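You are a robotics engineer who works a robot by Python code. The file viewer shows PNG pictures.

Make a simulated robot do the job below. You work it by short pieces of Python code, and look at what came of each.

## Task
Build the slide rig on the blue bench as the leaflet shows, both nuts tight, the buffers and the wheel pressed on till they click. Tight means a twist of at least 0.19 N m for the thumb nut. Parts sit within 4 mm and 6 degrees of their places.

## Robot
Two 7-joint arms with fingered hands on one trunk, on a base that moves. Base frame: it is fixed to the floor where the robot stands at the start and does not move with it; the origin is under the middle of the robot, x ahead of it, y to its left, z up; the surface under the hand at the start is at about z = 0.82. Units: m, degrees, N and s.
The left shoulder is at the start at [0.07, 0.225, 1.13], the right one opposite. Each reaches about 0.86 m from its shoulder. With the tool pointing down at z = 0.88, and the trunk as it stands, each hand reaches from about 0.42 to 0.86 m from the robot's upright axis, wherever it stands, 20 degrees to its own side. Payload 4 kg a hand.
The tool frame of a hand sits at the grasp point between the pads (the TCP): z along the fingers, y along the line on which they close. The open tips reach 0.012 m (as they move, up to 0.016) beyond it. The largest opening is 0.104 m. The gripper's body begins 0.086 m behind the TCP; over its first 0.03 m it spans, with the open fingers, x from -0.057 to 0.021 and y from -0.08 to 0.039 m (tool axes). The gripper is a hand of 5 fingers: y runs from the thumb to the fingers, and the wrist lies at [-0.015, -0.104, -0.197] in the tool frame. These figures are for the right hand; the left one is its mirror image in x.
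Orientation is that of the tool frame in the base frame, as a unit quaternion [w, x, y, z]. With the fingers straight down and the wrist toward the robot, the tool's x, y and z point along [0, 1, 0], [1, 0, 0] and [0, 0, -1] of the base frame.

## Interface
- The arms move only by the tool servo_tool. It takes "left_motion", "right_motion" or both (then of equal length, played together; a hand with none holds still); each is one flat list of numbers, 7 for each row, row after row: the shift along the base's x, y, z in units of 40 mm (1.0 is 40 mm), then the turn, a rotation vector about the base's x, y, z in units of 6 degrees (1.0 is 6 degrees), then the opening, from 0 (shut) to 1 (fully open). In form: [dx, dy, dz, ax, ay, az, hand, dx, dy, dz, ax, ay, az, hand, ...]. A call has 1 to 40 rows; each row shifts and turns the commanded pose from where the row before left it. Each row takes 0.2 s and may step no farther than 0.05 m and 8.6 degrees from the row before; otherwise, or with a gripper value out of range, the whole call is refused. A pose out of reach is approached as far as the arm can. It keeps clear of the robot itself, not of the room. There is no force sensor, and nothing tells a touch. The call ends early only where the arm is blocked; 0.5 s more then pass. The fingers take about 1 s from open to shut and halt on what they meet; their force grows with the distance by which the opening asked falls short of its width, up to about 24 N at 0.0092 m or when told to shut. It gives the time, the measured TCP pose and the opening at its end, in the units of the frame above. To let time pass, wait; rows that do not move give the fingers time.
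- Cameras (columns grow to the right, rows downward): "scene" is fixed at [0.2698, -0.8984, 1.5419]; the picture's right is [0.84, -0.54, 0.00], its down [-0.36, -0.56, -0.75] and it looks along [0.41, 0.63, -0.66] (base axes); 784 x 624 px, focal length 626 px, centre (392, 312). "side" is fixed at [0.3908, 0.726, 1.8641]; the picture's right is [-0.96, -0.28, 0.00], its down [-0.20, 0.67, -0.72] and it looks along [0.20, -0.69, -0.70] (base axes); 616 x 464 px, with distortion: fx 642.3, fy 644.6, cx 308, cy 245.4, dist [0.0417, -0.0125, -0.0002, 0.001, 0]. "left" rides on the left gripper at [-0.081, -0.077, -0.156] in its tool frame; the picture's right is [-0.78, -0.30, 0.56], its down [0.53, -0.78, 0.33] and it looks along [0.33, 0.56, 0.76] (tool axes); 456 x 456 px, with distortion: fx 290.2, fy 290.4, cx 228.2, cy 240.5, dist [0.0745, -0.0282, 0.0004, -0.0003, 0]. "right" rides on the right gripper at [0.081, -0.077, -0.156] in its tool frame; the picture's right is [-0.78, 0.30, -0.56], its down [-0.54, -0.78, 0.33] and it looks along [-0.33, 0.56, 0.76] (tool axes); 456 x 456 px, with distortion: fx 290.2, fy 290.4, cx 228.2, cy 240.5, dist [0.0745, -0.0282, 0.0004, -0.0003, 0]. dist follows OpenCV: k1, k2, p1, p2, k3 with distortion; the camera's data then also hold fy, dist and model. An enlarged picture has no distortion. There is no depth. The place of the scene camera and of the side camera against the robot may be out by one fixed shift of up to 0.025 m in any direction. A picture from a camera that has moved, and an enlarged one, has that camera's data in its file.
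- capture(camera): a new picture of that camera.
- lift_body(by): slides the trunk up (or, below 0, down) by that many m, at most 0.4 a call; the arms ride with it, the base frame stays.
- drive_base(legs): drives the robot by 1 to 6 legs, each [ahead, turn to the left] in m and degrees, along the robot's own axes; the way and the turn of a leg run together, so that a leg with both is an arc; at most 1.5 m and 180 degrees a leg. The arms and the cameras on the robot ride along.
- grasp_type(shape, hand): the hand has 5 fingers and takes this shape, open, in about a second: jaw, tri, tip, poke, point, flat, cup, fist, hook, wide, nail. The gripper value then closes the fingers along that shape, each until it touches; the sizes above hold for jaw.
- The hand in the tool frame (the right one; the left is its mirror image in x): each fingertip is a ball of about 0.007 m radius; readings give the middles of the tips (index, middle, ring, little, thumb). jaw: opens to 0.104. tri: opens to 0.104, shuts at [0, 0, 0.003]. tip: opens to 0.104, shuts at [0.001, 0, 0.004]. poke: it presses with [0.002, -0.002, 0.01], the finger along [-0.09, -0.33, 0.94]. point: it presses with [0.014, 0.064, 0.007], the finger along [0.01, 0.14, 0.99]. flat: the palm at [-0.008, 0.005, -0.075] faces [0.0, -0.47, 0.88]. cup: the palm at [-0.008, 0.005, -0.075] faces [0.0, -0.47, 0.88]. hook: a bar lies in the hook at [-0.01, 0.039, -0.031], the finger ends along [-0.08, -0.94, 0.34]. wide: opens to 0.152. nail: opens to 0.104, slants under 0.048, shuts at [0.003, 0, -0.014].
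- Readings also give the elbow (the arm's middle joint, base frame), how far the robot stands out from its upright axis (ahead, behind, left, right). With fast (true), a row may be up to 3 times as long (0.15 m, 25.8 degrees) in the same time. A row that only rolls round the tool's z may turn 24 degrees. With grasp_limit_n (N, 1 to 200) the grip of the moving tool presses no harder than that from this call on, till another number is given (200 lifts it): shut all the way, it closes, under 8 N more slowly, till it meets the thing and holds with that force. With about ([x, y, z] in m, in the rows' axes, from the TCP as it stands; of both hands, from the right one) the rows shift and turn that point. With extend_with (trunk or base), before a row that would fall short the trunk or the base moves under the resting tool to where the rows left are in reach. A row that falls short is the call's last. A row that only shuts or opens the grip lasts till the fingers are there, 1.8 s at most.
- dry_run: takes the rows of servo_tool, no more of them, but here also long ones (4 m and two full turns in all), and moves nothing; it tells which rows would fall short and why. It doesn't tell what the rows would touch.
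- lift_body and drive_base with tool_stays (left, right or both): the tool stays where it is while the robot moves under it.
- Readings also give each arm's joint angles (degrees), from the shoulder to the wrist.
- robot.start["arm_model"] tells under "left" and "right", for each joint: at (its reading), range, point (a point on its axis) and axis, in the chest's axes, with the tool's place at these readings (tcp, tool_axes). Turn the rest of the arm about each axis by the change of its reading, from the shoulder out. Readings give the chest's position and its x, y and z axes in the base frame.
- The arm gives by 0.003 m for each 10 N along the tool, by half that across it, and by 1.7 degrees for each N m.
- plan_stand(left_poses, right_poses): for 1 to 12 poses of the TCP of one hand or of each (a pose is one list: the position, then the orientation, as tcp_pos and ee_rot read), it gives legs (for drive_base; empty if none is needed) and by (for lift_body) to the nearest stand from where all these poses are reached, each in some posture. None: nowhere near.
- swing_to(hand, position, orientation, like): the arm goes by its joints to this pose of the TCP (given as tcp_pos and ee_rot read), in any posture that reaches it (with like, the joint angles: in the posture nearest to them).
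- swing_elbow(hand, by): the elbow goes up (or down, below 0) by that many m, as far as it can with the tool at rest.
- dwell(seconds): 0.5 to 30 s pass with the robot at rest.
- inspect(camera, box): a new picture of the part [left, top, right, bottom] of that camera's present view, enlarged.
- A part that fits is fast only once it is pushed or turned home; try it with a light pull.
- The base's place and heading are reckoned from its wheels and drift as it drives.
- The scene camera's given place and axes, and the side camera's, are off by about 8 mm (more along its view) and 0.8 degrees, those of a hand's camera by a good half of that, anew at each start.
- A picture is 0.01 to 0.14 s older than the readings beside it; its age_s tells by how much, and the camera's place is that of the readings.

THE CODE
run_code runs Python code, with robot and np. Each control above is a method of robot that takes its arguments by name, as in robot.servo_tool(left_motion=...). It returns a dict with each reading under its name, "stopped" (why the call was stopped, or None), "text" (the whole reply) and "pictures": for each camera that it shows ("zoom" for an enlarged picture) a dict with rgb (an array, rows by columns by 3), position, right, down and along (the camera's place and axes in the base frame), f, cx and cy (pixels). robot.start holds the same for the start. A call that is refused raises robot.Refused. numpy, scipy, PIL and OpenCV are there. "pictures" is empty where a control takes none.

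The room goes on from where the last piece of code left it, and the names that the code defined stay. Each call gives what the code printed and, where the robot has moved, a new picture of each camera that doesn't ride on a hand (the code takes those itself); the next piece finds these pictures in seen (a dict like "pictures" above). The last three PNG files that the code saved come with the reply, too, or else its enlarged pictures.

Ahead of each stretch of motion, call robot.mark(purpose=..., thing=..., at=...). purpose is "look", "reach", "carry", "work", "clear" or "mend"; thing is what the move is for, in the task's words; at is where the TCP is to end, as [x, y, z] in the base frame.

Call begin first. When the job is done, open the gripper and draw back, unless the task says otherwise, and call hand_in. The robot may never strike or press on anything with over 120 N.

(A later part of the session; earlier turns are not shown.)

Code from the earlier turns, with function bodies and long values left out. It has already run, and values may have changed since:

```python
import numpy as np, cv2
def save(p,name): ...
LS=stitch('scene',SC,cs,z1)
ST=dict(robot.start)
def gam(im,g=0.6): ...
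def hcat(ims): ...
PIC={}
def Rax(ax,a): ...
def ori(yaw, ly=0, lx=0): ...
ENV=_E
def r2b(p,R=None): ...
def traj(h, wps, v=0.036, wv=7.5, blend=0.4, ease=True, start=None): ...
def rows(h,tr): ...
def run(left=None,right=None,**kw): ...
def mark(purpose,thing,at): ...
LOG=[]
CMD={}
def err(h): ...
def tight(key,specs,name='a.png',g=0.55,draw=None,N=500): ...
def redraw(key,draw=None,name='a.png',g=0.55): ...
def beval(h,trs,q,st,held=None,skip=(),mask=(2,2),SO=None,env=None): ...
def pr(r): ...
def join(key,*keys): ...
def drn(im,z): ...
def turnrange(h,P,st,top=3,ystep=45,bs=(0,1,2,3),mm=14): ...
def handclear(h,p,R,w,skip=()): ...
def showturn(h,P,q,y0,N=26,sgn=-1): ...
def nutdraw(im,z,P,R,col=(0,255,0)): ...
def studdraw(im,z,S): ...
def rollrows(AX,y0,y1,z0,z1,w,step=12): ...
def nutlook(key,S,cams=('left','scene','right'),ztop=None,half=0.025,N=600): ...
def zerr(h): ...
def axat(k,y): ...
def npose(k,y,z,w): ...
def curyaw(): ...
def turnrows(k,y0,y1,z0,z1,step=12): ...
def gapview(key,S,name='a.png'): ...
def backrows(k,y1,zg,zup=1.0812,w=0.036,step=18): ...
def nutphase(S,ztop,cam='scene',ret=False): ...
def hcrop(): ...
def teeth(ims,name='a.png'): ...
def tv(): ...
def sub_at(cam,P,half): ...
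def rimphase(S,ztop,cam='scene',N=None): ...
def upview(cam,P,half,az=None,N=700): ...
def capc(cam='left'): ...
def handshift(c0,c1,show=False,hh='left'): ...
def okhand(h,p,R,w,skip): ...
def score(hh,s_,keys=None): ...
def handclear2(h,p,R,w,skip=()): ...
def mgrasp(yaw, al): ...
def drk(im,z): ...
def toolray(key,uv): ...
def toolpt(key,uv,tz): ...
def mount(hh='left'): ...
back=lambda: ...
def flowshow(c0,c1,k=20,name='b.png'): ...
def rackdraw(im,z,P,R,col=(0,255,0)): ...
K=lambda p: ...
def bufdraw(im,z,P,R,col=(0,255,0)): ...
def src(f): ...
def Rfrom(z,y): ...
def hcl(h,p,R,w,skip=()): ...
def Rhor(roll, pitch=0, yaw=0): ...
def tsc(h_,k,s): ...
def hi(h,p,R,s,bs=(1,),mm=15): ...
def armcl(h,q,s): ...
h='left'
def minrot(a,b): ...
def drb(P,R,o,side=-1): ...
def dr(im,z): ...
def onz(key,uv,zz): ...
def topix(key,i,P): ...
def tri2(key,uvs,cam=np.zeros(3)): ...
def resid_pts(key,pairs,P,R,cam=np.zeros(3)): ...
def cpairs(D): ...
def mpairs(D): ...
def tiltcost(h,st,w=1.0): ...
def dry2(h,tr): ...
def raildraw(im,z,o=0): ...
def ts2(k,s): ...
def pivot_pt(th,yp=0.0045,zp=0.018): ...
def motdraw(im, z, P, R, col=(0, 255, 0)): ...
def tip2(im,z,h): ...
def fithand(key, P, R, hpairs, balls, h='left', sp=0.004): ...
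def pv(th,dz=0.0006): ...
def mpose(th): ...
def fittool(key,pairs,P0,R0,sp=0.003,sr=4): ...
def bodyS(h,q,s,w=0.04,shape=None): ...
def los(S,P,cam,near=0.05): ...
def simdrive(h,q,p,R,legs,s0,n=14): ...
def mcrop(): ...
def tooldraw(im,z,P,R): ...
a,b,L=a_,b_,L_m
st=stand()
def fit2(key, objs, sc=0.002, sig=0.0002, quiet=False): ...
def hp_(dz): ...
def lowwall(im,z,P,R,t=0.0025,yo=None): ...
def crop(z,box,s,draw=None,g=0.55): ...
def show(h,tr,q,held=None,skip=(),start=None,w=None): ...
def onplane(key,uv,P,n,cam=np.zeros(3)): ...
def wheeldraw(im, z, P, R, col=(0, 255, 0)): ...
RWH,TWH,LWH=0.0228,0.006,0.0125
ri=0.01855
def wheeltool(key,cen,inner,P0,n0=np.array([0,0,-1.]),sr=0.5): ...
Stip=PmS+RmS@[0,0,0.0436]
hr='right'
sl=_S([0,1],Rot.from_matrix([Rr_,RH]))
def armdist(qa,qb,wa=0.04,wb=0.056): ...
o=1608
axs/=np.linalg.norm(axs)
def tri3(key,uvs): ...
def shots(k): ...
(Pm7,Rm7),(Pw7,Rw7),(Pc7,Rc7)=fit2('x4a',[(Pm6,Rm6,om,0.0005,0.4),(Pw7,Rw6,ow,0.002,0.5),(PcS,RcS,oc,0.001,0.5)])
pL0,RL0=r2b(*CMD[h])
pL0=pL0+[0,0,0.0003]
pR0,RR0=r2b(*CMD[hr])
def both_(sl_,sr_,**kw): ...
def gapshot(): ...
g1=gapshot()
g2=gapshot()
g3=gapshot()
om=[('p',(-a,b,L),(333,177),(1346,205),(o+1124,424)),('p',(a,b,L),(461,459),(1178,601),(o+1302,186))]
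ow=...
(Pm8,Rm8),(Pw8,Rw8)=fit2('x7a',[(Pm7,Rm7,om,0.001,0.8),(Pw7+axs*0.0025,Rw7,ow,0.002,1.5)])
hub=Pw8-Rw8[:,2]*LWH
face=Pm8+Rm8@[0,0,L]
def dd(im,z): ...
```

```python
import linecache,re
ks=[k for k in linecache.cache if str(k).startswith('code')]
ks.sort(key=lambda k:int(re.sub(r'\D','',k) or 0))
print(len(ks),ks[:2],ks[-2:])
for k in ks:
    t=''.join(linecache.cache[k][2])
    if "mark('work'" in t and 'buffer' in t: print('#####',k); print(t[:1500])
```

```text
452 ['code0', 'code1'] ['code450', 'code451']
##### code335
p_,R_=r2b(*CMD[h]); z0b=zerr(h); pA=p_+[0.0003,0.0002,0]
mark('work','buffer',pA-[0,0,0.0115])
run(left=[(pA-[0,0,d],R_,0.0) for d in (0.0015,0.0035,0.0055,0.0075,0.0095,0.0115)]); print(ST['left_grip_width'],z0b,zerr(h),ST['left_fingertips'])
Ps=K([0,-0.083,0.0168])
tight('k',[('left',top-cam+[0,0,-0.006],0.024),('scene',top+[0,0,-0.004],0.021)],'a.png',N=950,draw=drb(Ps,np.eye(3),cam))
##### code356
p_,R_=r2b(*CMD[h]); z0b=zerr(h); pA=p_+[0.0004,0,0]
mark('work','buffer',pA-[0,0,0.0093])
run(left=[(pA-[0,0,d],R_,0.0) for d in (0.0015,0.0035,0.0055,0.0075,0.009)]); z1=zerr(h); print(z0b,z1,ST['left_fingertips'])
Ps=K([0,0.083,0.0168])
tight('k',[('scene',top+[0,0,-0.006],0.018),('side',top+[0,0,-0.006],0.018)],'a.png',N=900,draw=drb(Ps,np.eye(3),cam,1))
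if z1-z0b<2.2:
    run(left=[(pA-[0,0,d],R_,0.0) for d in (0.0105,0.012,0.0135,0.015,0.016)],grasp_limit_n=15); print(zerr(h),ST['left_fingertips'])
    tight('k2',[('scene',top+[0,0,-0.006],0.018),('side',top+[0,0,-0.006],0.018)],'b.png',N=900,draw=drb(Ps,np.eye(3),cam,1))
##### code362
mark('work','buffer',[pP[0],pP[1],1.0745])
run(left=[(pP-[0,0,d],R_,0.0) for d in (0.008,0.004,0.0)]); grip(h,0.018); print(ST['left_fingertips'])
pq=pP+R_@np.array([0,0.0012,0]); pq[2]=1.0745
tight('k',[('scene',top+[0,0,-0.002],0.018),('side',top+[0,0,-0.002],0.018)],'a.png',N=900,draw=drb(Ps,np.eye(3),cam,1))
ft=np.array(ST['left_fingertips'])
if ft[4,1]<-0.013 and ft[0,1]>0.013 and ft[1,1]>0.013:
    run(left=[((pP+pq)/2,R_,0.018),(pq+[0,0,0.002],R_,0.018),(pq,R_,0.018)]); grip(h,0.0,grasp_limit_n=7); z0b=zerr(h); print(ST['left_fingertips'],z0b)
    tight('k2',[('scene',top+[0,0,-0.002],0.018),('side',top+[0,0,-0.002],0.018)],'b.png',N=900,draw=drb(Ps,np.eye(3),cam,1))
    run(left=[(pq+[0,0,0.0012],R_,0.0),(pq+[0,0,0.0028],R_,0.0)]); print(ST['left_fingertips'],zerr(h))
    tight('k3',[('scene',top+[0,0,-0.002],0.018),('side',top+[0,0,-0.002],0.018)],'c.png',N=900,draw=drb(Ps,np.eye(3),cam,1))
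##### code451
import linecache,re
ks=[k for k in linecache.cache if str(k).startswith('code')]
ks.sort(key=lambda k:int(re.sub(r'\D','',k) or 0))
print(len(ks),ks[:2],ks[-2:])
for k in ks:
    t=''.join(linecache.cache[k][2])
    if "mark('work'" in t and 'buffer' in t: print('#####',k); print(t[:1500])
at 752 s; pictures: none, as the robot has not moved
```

```python
both_([-0.4],[1.3])
g4=gapshot(); save(np.vstack([g3,g4]),'c.png')
```

```text
left t=752.7 tcp [ 0.5712 -0.3261  1.0868] err mm [1.1 0.2 0.9] deg [-0.06 -0.09  0.01] w 0.0320 q [68.7, 6.8, -112.8, 99.0, -31.5, -90.0, 26.3] el [0.525 0.028 1.196]
right t=752.7 tcp [ 0.6088 -0.3263  1.0986] err mm [-2.9 -0.1 -1.1] deg [-0.05  0.21 -0.04] w 0.0323 q [69.7, 12.5, -50.5, 57.0, 89.6, -95.9, -74.8] el [ 0.316 -0.455  1.224]
left reading-cmd (bench axes) [[1.1, 0.2, 0.9], [1.3, 0.0, 0.3], [2.3, 1.2, -0.1]] mean [1.6 0.5 0.3]
right reading-cmd (bench axes) [[-2.9, -0.0, -1.1], [-1.8, -0.8, 0.4], [-1.2, 1.3, -0.3]] mean [-2.   0.1 -0.3]
at 753 s; pictures: scene, side, c.png
```

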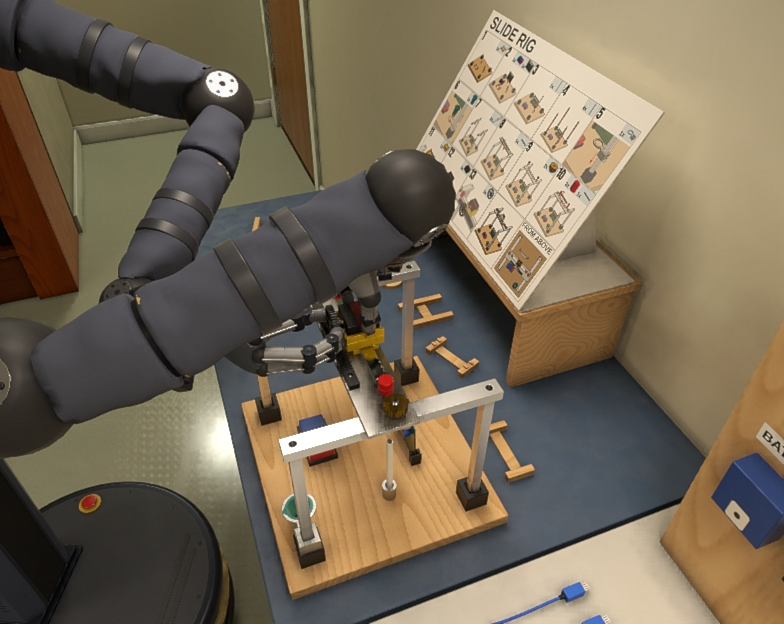

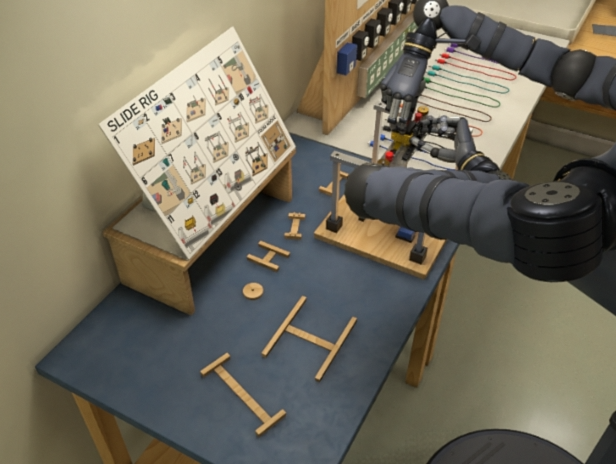

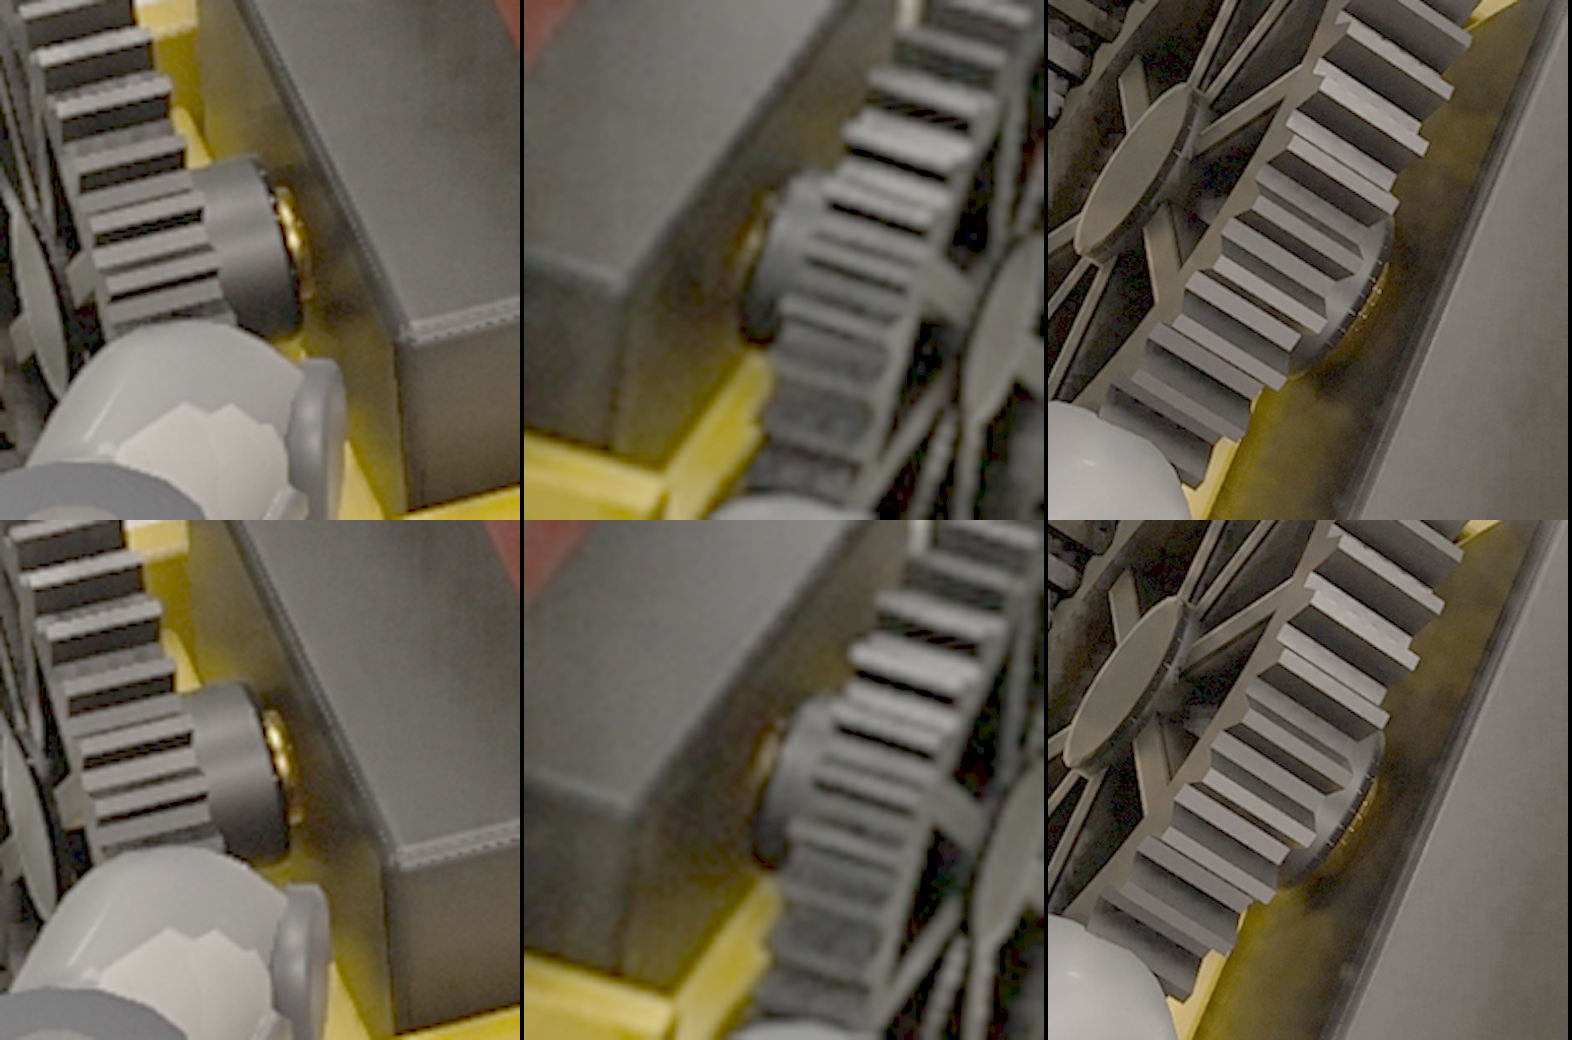

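```python
pL1=pL0+axs*0.0032+[0,0.0002,0.0004]; pR1=pR0-axs*0.0001
mark('clear','wheel',pL1-axs*0.04)
run(left=[(pL1-axs*0.0015,RL0,0.0),(pL1,RL0,0.0)],right=[(pR1+axs*0.0006,RR0,0.0),(pR1,RR0,0.0)]); err(h); err(hr)
run(left=[(pL1,RL0,0.056)],right=[(pR1,RR0,0.054)])
shots('x8')
print(ST['left_fingertips'],ST['right_fingertips'])
```

```text
left t=753.4 tcp [ 0.573  -0.3255  1.0854] err mm [-0.7  0.6 -0.9] deg [ 0.01  0.07 -0.08] w 0.0320 q [68.8, 7.0, -112.7, 98.9, -31.6, -89.6, 26.4] el [0.529 0.029 1.2  ]
right t=753.4 tcp [ 0.6092 -0.3262  1.0991] err mm [-1.1 -0.  -0.6] deg [-0.14 -0.03 -0.04] w 0.0323 q [69.7, 12.5, -50.5, 57.1, 89.5, -95.8, -74.8] el [ 0.316 -0.455  1.224]
left reading-cmd (bench axes) [[-0.7, 0.7, -0.9], [-1.9, -0.1, -0.7], [0.7, 0.7, 0.2]] mean [-0.6  0.4 -0.5]
right reading-cmd (bench axes) [[-1.1, 0.0, -0.6], [0.1, -0.9, 0.8], [0.7, 1.4, -0.1]] mean [-0.1  0.2  0. ]
left t=754.9 tcp [ 0.5736 -0.3261  1.0856] err mm [-0.1 -0.  -0.7] deg [-0.06 -0.09  0.01] w 0.0561 q [68.8, 7.1, -112.7, 98.8, -31.6, -89.7, 26.5] el [0.529 0.029 1.2  ]
right t=754.9 tcp [ 0.6087 -0.3263  1.0987] err mm [-1.7 -0.1 -1. ] deg [ 0.07  0.11 -0.15] w 0.0542 q [69.6, 12.6, -50.4, 57.2, 89.6, -95.8, -74.7] el [ 0.314 -0.457  1.224]
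[[-0.0085, 0.0351, 0.0044], [0.0089, 0.035, 0.0038], [0.0254, -0.0073, -0.0552], [0.0374, -0.0086, -0.0644], [-0.0003, -0.0361, 0.0036]] [[0.0081, 0.0342, 0.004], [-0.0088, 0.0339, 0.004], [-0.0251, -0.0056, -0.0565], [-0.0367, -0.0087, -0.0636], [0.0004, -0.0355, 0.003]]
at 755 s; pictures: scene, side, a.png, b.png
```

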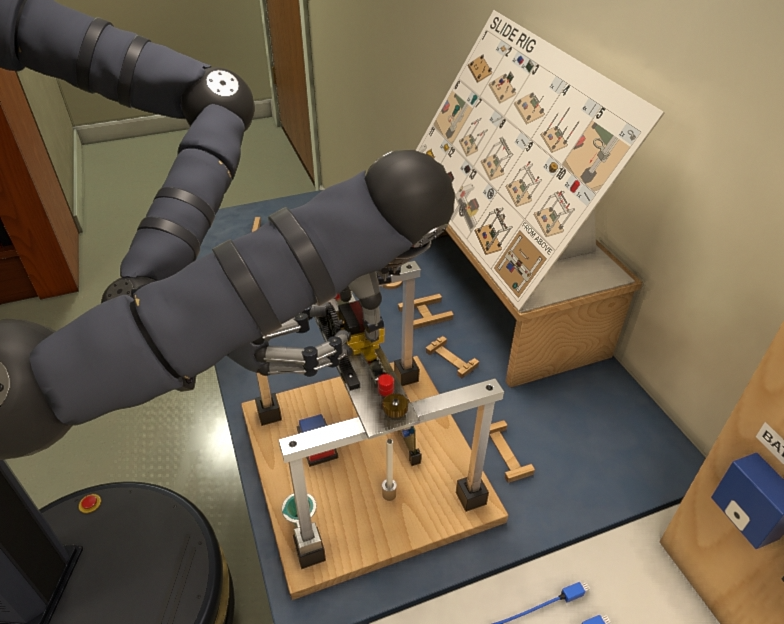

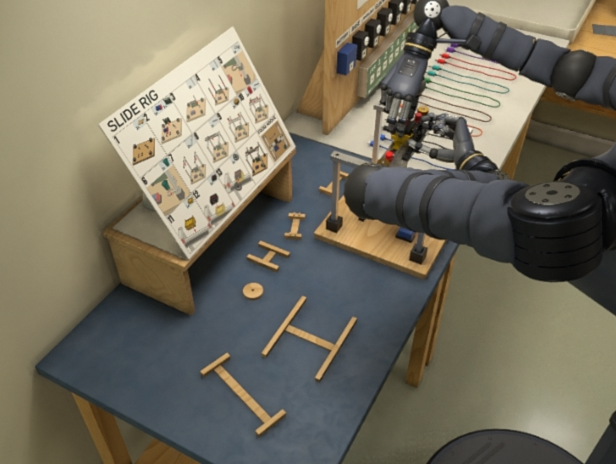

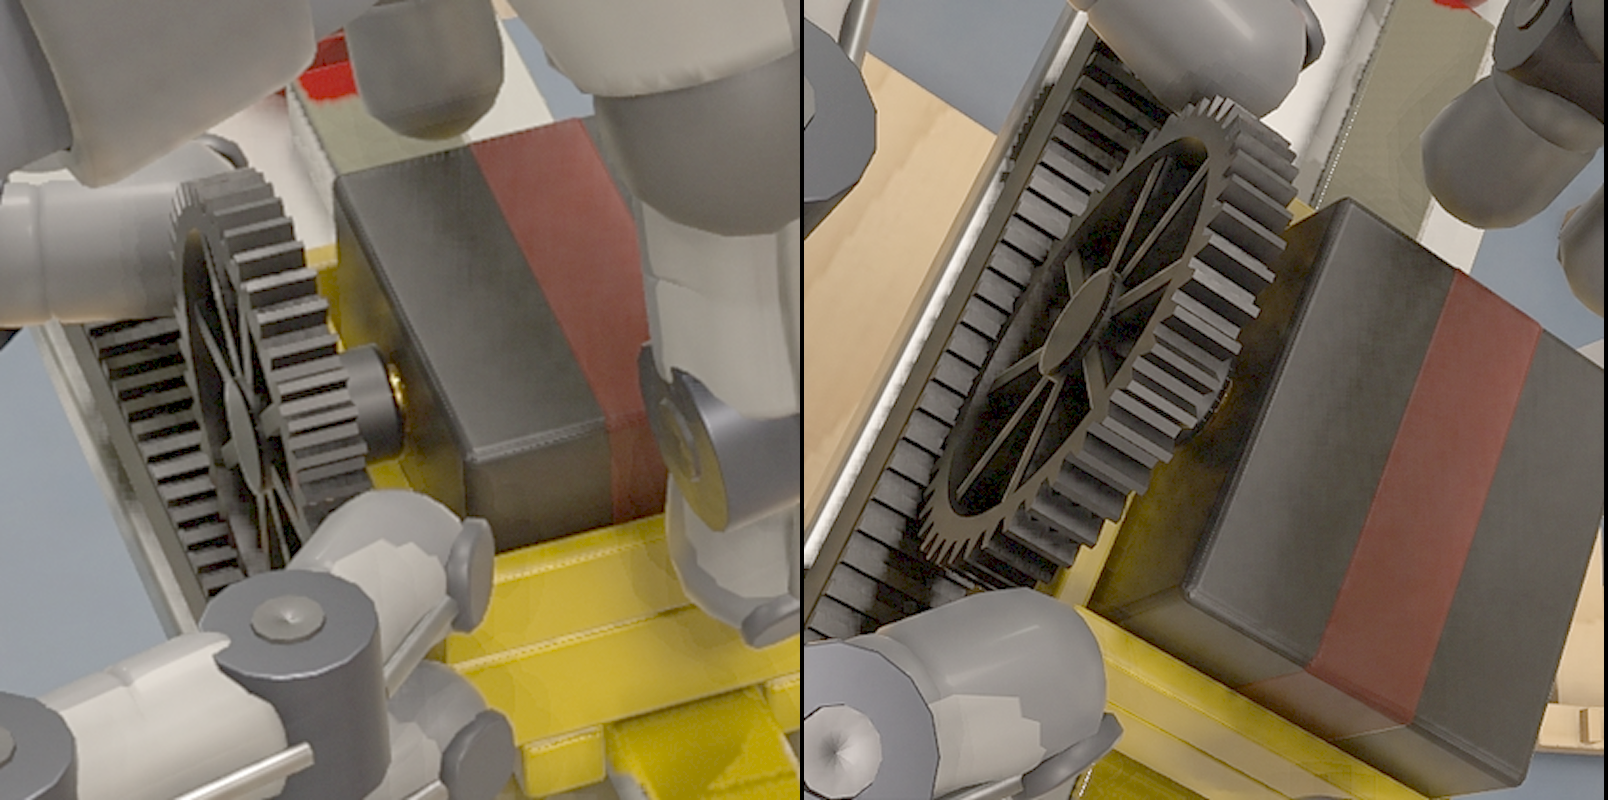

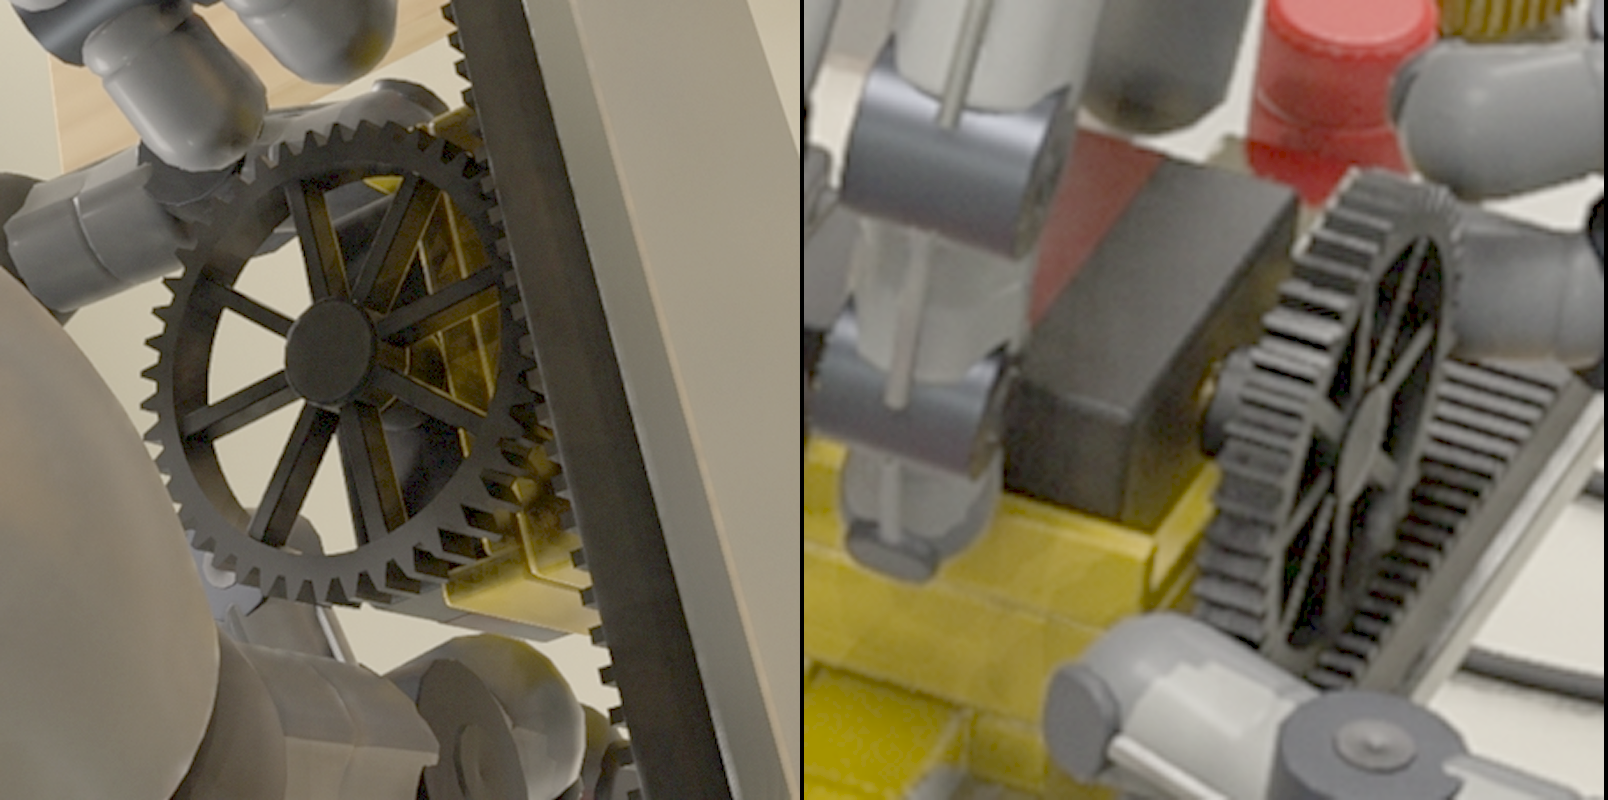

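```python
ENV['wheelR']=(Pw8+[0.0029,0,0.001],np.array([0.003,0.0226,0.0226]),np.eye(3))
q=np.radians(ST['left_joint angles']); qr=np.radians(ST['right_joint angles'])
pl,Rl=r2b(*CMD[h]); prr,Rrr=r2b(*CMD[hr])
wl=[(pl+[-0.03,0,0.003],Rl,0.062,0.012),(pl+[-0.065,0.03,0.035],Rhor(172,8,8),0.08,0.025),(np.array([0.50,-0.08,1.17]),Rhor(172,25,35),0.104,0.034)]
tL=traj(h,wl); rL=show(h,tL,q)
wr=[(prr+[0.002,0,0.04],Rrr,0.06,0.012),(np.array([0.54,-0.43,1.19]),Rax([0,1,0],-10)@sl(0.72).as_matrix(),0.08),(np.array([0.34,-0.55,1.16]),sl(0.35).as_matrix(),0.104)]
tRr=traj(hr,wr); rR=show(hr,tRr,qr)
n=max(len(tL),len(tRr)); print([round(armdist(rL['Q'][min(k,len(tL)-1)],rR['Q'][min(k,len(tRr)-1)],0.07,0.07)*1000) for k in range(n)])
S2=np.r_[bodyS(h,rL['Q'][-1],st,0.104),bodyS(hr,rR['Q'][-1],st,0.104)]
for nm,P in [('wheel',Stip),('nutL',K([0,0.112,0.01])),('nutR',K([0,-0.112,0.01])),('cup',ENV['cupR'][0]),('batt',ENV['battery'][0]),('pcb',ENV['pcbR'][0])]: print(nm,los(S2,P,'scene'),los(S2,P,'side'))
```

```text
{'m': -29, 'mend': -29, 'hand': 5, 'arm': 65, 'body': 37, 'other': 31, 'travel': 170, 'jump': 6, 'n': 14, 'e': 0} [  62.   17.  -90.  142.  -20. -144.   15.]
0 [ 0.572 -0.326  1.087] step 2 0.0 0.056 4:wheelR [  69.    7. -113.   99.  -31.  -90.   26.] 25.0
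1 [ 0.565 -0.326  1.087] step 8 0.0 0.058 6:wheelR [  68.    6. -113.  100.  -32.  -91.   26.] 24.0
2 [ 0.553 -0.326  1.089] step 12 0.1 0.06 14:rackR [  68.    5. -113.  100.  -32.  -93.   25.] 22.0
3 [ 0.54  -0.322  1.094] step 15 1.6 0.064 23:wheelR [  67.    4. -112.  103.  -31.  -96.   23.] 19.0
4 [ 0.525 -0.31   1.106] step 22 4.3 0.071 34:wheelR [  67.    4. -109.  106.  -28. -101.   20.] 14.0
5 [ 0.513 -0.294  1.119] step 24 4.9 0.078 45:wheelR [  66.    3. -106.  110.  -25. -107.   18.] 8.0
6 [ 0.508 -0.267  1.128] step 29 4.8 0.083 48:wheelR [  66.    4. -104.  115.  -24. -113.   17.] 2.0
7 [ 0.506 -0.235  1.135] step 33 4.8 0.087 51:wheelR [  65.    6. -102.  120.  -23. -119.   17.] -4.0
8 [ 0.505 -0.202  1.143] step 33 4.8 0.09 69:wheelR [  64.    8. -100.  125.  -23. -125.   16.] -10.0
9 [ 0.504 -0.17   1.15 ] step 33 4.8 0.094 80:PFL [  64.   11.  -97.  130.  -22. -130.   16.] -15.0
10 [ 0.502 -0.137  1.157] step 33 4.8 0.098 80:PFL [  63.   13.  -95.  134.  -21. -136.   16.] -21.0
11 [ 0.501 -0.106  1.164] step 33 4.7 0.101 80:PFL [  62.   15.  -92.  139.  -21. -141.   15.] -26.0
12 [ 0.5   -0.084  1.169] step 22 3.1 0.104 80:PFL [  62.   16.  -90.  142.  -20. -144.   15.] -29.0
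13 [ 0.5  -0.08  1.17] step 4 0.6 0.104 80:PFL [  62.   17.  -90.  142.  -20. -144.   15.] -29.0
{'m': 17, 'mend': 23, 'hand': 20, 'arm': 80, 'body': 80, 'other': 34, 'travel': 313, 'jump': 9, 'n': 18, 'e': 0} [  8.  64.   2.  84. 141. -81. -33.]
0 [ 0.61  -0.326  1.101] step 2 0.0 0.054 7:motor [ 70.  13. -50.  57.  90. -96. -75.] 19.0
1 [ 0.611 -0.326  1.109] step 8 0.0 0.055 9:motor [ 70.  13. -50.  57.  90. -97. -74.] 18.0
2 [ 0.611 -0.326  1.121] step 12 0.0 0.057 17:motor [ 72.  12. -50.  57.  90. -97. -74.] 18.0
3 [ 0.611 -0.327  1.133] step 12 0.3 0.059 26:wheelR [ 73.  12. -49.  57.  91. -98. -73.] 17.0
4 [ 0.605 -0.337  1.144] step 16 3.4 0.062 30:wheelR [ 72.  15. -47.  59.  93. -98. -71.] 17.0
5 [ 0.591 -0.357  1.155] step 27 6.9 0.066 39:wheelR [ 69.  20. -43.  63.  96. -97. -67.] 18.0
6 [ 0.576 -0.379  1.165] step 28 7.4 0.07 53:wheelR [ 66.  24. -39.  67.  99. -96. -63.] 19.0
7 [ 0.561 -0.4    1.176] step 28 7.4 0.074 68:wheelR [ 63.  29. -35.  70. 103. -94. -60.] 21.0
8 [ 0.545 -0.422  1.185] step 28 7.4 0.078 80:PFL [ 60.  33. -31.  73. 107. -92. -57.] 23.0
9 [ 0.523 -0.44   1.187] step 29 7.2 0.082 80:PFL [ 55.  37. -27.  75. 111. -91. -53.] 24.0
10 [ 0.496 -0.456  1.183] step 31 7.4 0.085 80:PFL [ 50.  41. -24.  78. 114. -90. -48.] 25.0
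11 [ 0.469 -0.473  1.179] step 32 7.4 0.089 80:PFL [ 45.  46. -21.  80. 118. -88. -44.] 27.0
12 [ 0.442 -0.489  1.175] step 32 7.4 0.092 80:PFL [ 39.  50. -17.  82. 123. -87. -41.] 28.0
13 [ 0.415 -0.505  1.171] step 32 7.4 0.095 80:PFL [ 32.  54. -13.  83. 127. -85. -38.] 30.0
14 [ 0.388 -0.521  1.167] step 32 7.4 0.098 80:PFL [ 24.  58.  -8.  84. 132. -83. -36.] 32.0
15 [ 0.362 -0.537  1.163] step 31 7.3 0.101 80:PFL [ 16.  62.  -3.  84. 137. -82. -34.] 27.0
16 [ 0.344 -0.548  1.161] step 21 5.0 0.104 80:PFL [  9.  64.   1.  84. 140. -81. -33.] 24.0
17 [ 0.34 -0.55  1.16] step 4 1.0 0.104 80:PFL [  8.  64.   2.  84. 141. -81. -33.] 23.0
[19, 28, 42, 56, 63, 57, 56, 89, 127, 166, 207, 255, 293, 316, 338, 360, 377, 380]
wheel 155 11
nutL 168 32
nutR 157 36
cup 80 -25
batt 100 -35
pcb 155 -11
at 755 s; pictures: none, as the robot has not moved
```

```python
wl=[(pl+[-0.028,0,0.003],Rl,0.062,0.012),(pl+[-0.04,0.025,0.04],Rhor(172,12,6),0.07,0.022),(np.array([0.56,-0.19,1.165]),ori(-68,-52),0.09),(np.array([0.61,0.01,1.13]),ori(-42,-24),0.104)]
tL=traj(h,wl); rL=show(h,tL,q)
n=max(len(tL),len(tRr)); print([round(armdist(rL['Q'][min(k,len(tL)-1)],rR['Q'][min(k,len(tRr)-1)],0.07,0.07)*1000) for k in range(n)])
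S2=np.r_[bodyS(h,rL['Q'][-1],st,0.104),bodyS(hr,rR['Q'][-1],st,0.104)]
for nm,P in [('wheel',Stip),('nutL',K([0,0.112,0.01])),('nutR',K([0,-0.112,0.01])),('cup',ENV['cupR'][0]),('batt',ENV['battery'][0]),('pcb',ENV['pcbR'][0])]: print(nm,los(S2,P,'scene'),los(S2,P,'side'))
TL=list(tL)+[tL[-1]]*(n-len(tL)); TR=list(tRr)+[tRr[-1]]*(n-len(tRr))
print(robot.dry_run(left_motion=rows('left',TL),right_motion=rows('right',TR))['text'].split('\n')[0])
```

```text
{'m': 3, 'mend': 16, 'hand': 5, 'arm': 65, 'body': 80, 'other': 14, 'travel': 317, 'jump': 8, 'n': 17, 'e': 0} [ 48.  58. -45. 138.  38. -98.  33.]
0 [ 0.572 -0.326  1.087] step 2 0.0 0.056 4:wheelR [  69.    7. -113.   99.  -31.  -90.   26.] 25.0
1 [ 0.565 -0.326  1.087] step 8 0.0 0.058 6:wheelR [  68.    6. -113.  100.  -32.  -91.   26.] 24.0
2 [ 0.553 -0.326  1.089] step 11 0.2 0.06 14:wheelR [  68.    5. -113.  101.  -31.  -93.   25.] 22.0
3 [ 0.544 -0.321  1.097] step 13 2.7 0.063 19:wheelR [  68.    5. -111.  103.  -29.  -95.   23.] 20.0
4 [ 0.538 -0.31   1.113] step 20 5.8 0.067 23:wheelR [  68.    6. -106.  108.  -24.  -99.   21.] 16.0
5 [ 0.537 -0.293  1.127] step 22 6.6 0.071 25:wheelR [  68.    7. -101.  113.  -18. -102.   19.] 13.0
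6 [ 0.542 -0.268  1.138] step 28 7.2 0.076 24:wheelR [  68.   11.  -95.  118.  -11. -105.   18.] 10.0
7 [ 0.548 -0.24   1.148] step 30 7.3 0.081 30:wheelR [  68.   14.  -89.  123.   -4. -107.   18.] 8.0
8 [ 0.555 -0.213  1.157] step 30 7.3 0.086 50:wheelR [  68.   18.  -82.  126.    4. -110.   17.] 5.0
9 [ 0.562 -0.183  1.162] step 31 6.8 0.09 72:nutL [  66.   21.  -76.  129.   11. -112.   18.] 3.0
10 [ 0.57  -0.151  1.158] step 34 6.4 0.093 68:nutL [  64.   27.  -71.  132.   15. -112.   20.] 3.0
11 [ 0.578 -0.117  1.152] step 35 6.4 0.095 71:nutL [  61.   32.  -66.  135.   18. -111.   23.] 4.0
12 [ 0.587 -0.083  1.146] step 35 6.4 0.097 80:PFL [  58.   39.  -61.  137.   22. -110.   26.] 5.0
13 [ 0.595 -0.05   1.14 ] step 35 6.4 0.1 80:PFL [  55.   45.  -55.  138.   28. -107.   28.] 8.0
14 [ 0.603 -0.017  1.135] step 35 6.3 0.102 80:PFL [  51.   52.  -49.  139.   33. -102.   31.] 13.0
15 [0.609 0.006 1.131] step 23 4.2 0.104 80:PFL [ 48.  57. -45. 138.  37. -99.  32.] 16.0
16 [0.61 0.01 1.13] step 5 0.8 0.104 80:PFL [ 48.  58. -45. 138.  38. -98.  33.] 16.0
[19, 28, 42, 51, 50, 33, 28, 58, 98, 144, 199, 258, 319, 366, 412, 453, 473, 476]
wheel 155 -20
nutL 175 -22
nutR 157 9
cup 80 38
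batt 100 24
pcb 155 -29
every row is in reach
at 755 s; pictures: scene, side
```

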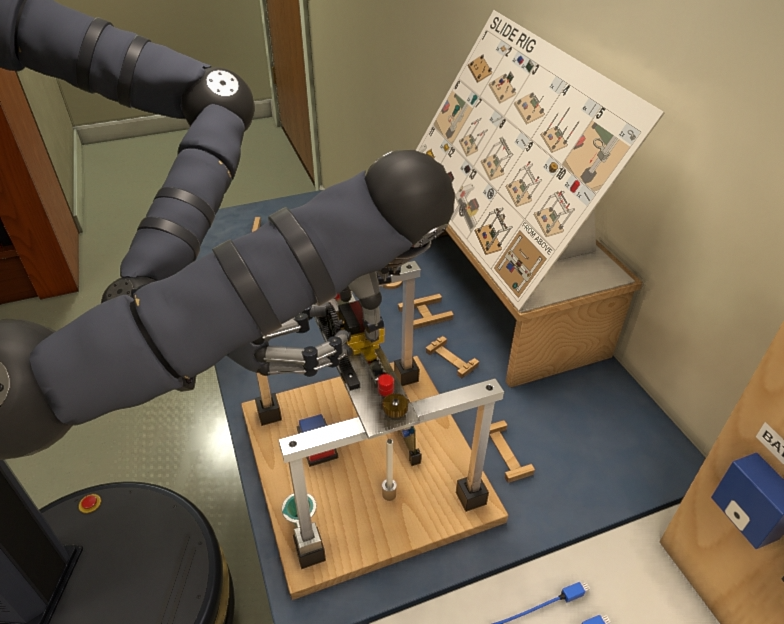

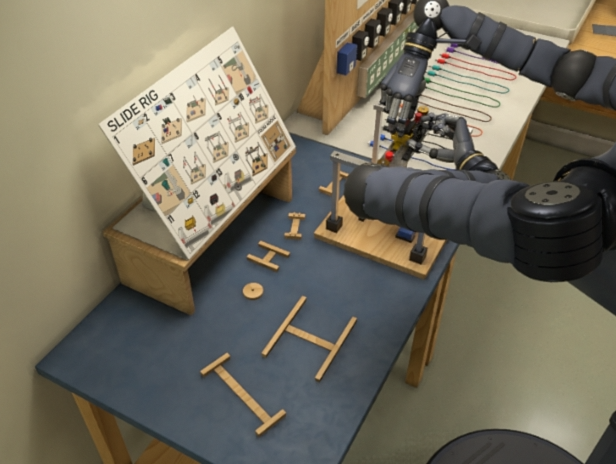

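```python
wl=[(pl+[-0.028,0,0.003],Rl,0.062,0.008),(pl+[-0.034,0.02,0.04],Rhor(172,10,3),0.066,0.018),(np.array([0.59,-0.21,1.16]),ori(-70,-55),0.085),(np.array([0.69,0.03,1.02]),ori(-28,-16),0.104)]
tL=traj(h,wl); rL=show(h,tL,q)
wr=[(prr+[0.002,0,0.045],Rrr,0.06,0.014),(np.array([0.55,-0.45,1.195]),Rax([0,1,0],-10)@sl(0.74).as_matrix(),0.08),(np.array([0.34,-0.55,1.16]),sl(0.35).as_matrix(),0.104)]
tRr=traj(hr,wr); rR=beval(hr,[tRr],qr,st,None,(),(3,0))[0]; pr(rR)
n=max(len(tL),len(tRr)); print([round(armdist(rL['Q'][min(k,len(tL)-1)],rR['Q'][min(k,len(tRr)-1)],0.07,0.07)*1000) for k in range(n)])
S2=np.r_[bodyS(h,rL['Q'][-1],st,0.104),bodyS(hr,rR['Q'][-1],st,0.104)]
for nm,P in [('wheel',Stip),('nutL',K([0,0.112,0.01])),('nutR',K([0,-0.112,0.01])),('cup',ENV['cupR'][0]),('batt',ENV['battery'][0]),('pcb',ENV['pcbR'][0])]: print(nm,los(S2,P,'scene'),los(S2,P,'side'))
TL=list(tL)+[tL[-1]]*(n-len(tL)); TR=list(tRr)+[tRr[-1]]*(n-len(tRr))
print(robot.dry_run(left_motion=rows('left',TL),right_motion=rows('right',TR))['text'].split('\n')[0])
```

```text
{'m': 12, 'mend': 36, 'hand': 5, 'arm': 64, 'body': 80, 'other': -7, 'travel': 318, 'jump': 8, 'n': 21, 'e': 0} [ 46.  62. -59. 118.  31. -76.  45.]
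0 [ 0.573 -0.326  1.086] step 1 0.0 0.056 4:wheelR [  69.    7. -113.   99.  -31.  -90.   26.] 25.0
1 [ 0.568 -0.326  1.087] step 5 0.0 0.057 5:wheelR [  68.    6. -113.   99.  -32.  -91.   26.] 24.0
2 [ 0.56  -0.326  1.088] step 8 0.0 0.059 9:wheelR [  68.    6. -113.  100.  -32.  -92.   25.] 23.0
3 [ 0.552 -0.326  1.089] step 8 0.1 0.061 15:rackR [  68.    5. -113.  101.  -32.  -93.   25.] 22.0
4 [ 0.546 -0.324  1.094] step 8 1.3 0.062 19:wheelR [  68.    5. -112.  102.  -30.  -94.   24.] 21.0
5 [ 0.543 -0.317  1.107] step 15 3.6 0.064 20:wheelR [  69.    6. -109.  106.  -27.  -96.   22.] 19.0
6 [ 0.542 -0.307  1.121] step 18 4.6 0.066 20:wheelR [  69.    7. -105.  110.  -22.  -97.   21.] 18.0
7 [ 0.549 -0.289  1.132] step 22 6.2 0.069 17:wheelR [  70.   10. -100.  114.  -16.  -99.   19.] 16.0
8 [ 0.561 -0.265  1.141] step 28 7.2 0.074 17:wheelR [  70.   14.  -94.  118.   -8. -101.   18.] 14.0
9 [ 0.574 -0.242  1.149] step 28 7.3 0.079 28:wheelR [  70.   17.  -88.  121.    0. -102.   18.] 13.0
10 [ 0.586 -0.217  1.155] step 28 7.1 0.083 48:wheelR [  70.   20.  -82.  122.    8. -103.   17.] 12.0
11 [ 0.598 -0.191  1.148] step 30 6.5 0.086 58:bufL [  69.   25.  -79.  124.   12. -103.   19.] 12.0
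12 [ 0.61  -0.162  1.132] step 35 6.7 0.089 45:nutL [  66.   29.  -76.  125.   13. -102.   23.] 13.0
13 [ 0.622 -0.134  1.116] step 35 6.7 0.091 43:nutL [  63.   34.  -74.  126.   14. -100.   27.] 15.0
14 [ 0.634 -0.106  1.099] step 35 6.7 0.093 58:nutL [ 59.  39. -71. 126.  16. -98.  31.] 17.0
15 [ 0.645 -0.077  1.082] step 35 6.7 0.096 77:barL [ 56.  44. -68. 126.  18. -94.  34.] 21.0
16 [ 0.657 -0.049  1.066] step 35 6.7 0.098 80:PFL [ 53.  49. -65. 125.  21. -90.  38.] 25.0
17 [ 0.669 -0.02   1.049] step 35 6.7 0.1 80:PFL [ 50.  54. -62. 123.  24. -85.  41.] 30.0
18 [0.681 0.008 1.033] step 34 6.6 0.102 80:PFL [ 48.  58. -60. 120.  28. -80.  43.] 34.0
19 [0.688 0.026 1.022] step 23 4.4 0.104 80:PFL [ 46.  61. -59. 118.  31. -77.  45.] 36.0
20 [0.69 0.03 1.02] step 5 0.9 0.104 80:PFL [ 46.  62. -59. 118.  31. -76.  45.] 36.0
{'m': 17, 'mend': 23, 'hand': 41, 'arm': 80, 'body': 80, 'other': 1000, 'travel': 315, 'jump': 9, 'n': 18, 'e': 0} [  7.  65.   1.  84. 141. -81. -33.]
[18, 26, 37, 49, 51, 53, 38, 55, 81, 115, 156, 203, 257, 303, 337, 376, 414, 444, 472, 492, 497]
wheel 155 93
nutL 176 16
nutR 158 127
cup 80 41
batt 100 30
pcb 155 5
every row is in reach
at 755 s; pictures: scene, side
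```

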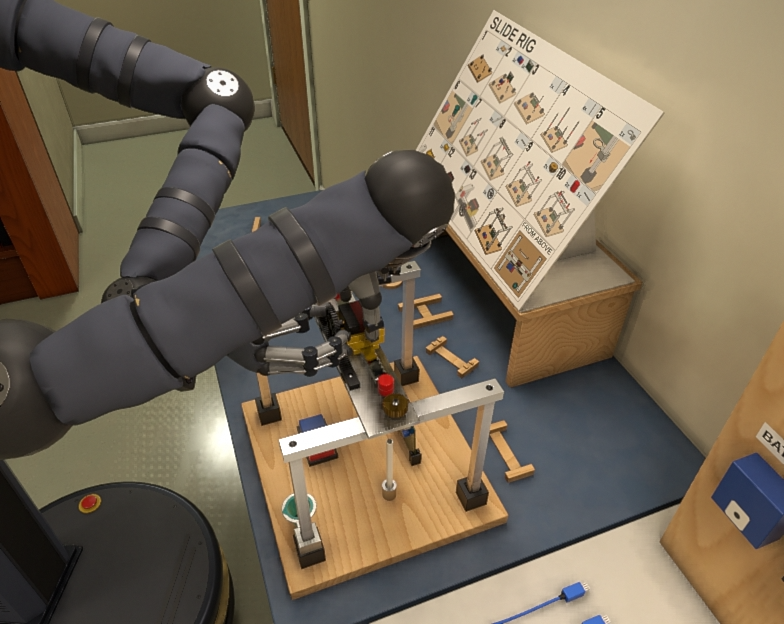

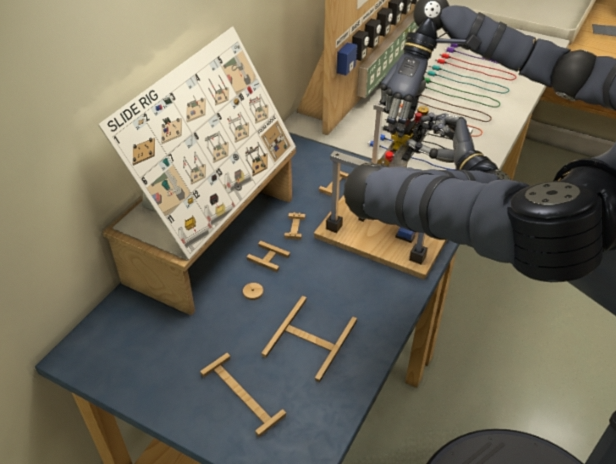

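```python
mark('clear','slide rig',TL[-1][0])
run(left=TL,right=TR)
tight('f1',[('scene',K([-0.008,0,0.028]),0.048),('side',K([-0.008,0,0.028]),0.048)],name='a.png',N=800,g=0.55)
tight('f2',[('scene',K([0,0,0.0]),0.15),('side',K([0,0,0.0]),0.15)],name='b.png',N=900,g=0.65)
tight('f3',[('scene',np.array([0.6,-0.326,0.88]),0.17),('side',np.array([0.6,-0.326,0.88]),0.17)],name='c.png',N=900,g=0.65)
```

```text
left t=759.4 tcp [0.6924 0.0315 1.0183] err mm [ 2.4  1.5 -1.7] deg [-0.01  0.1  -0.14] w 0.0968 q [45.9, 61.7, -58.7, 116.9, 31.8, -75.3, 44.6] el [0.478 0.334 1.213]
right t=759.4 tcp [ 0.3385 -0.5505  1.1605] err mm [-1.5 -0.5  0.5] deg [ 0.13 -0.12  0.31] w 0.1027 q [7.7, 65.5, 0.3, 84.2, 142.4, -80.6, -33.7] el [-0.03  -0.569  1.195]
at 762 s; pictures: scene, side, a.png, b.png, c.png
```

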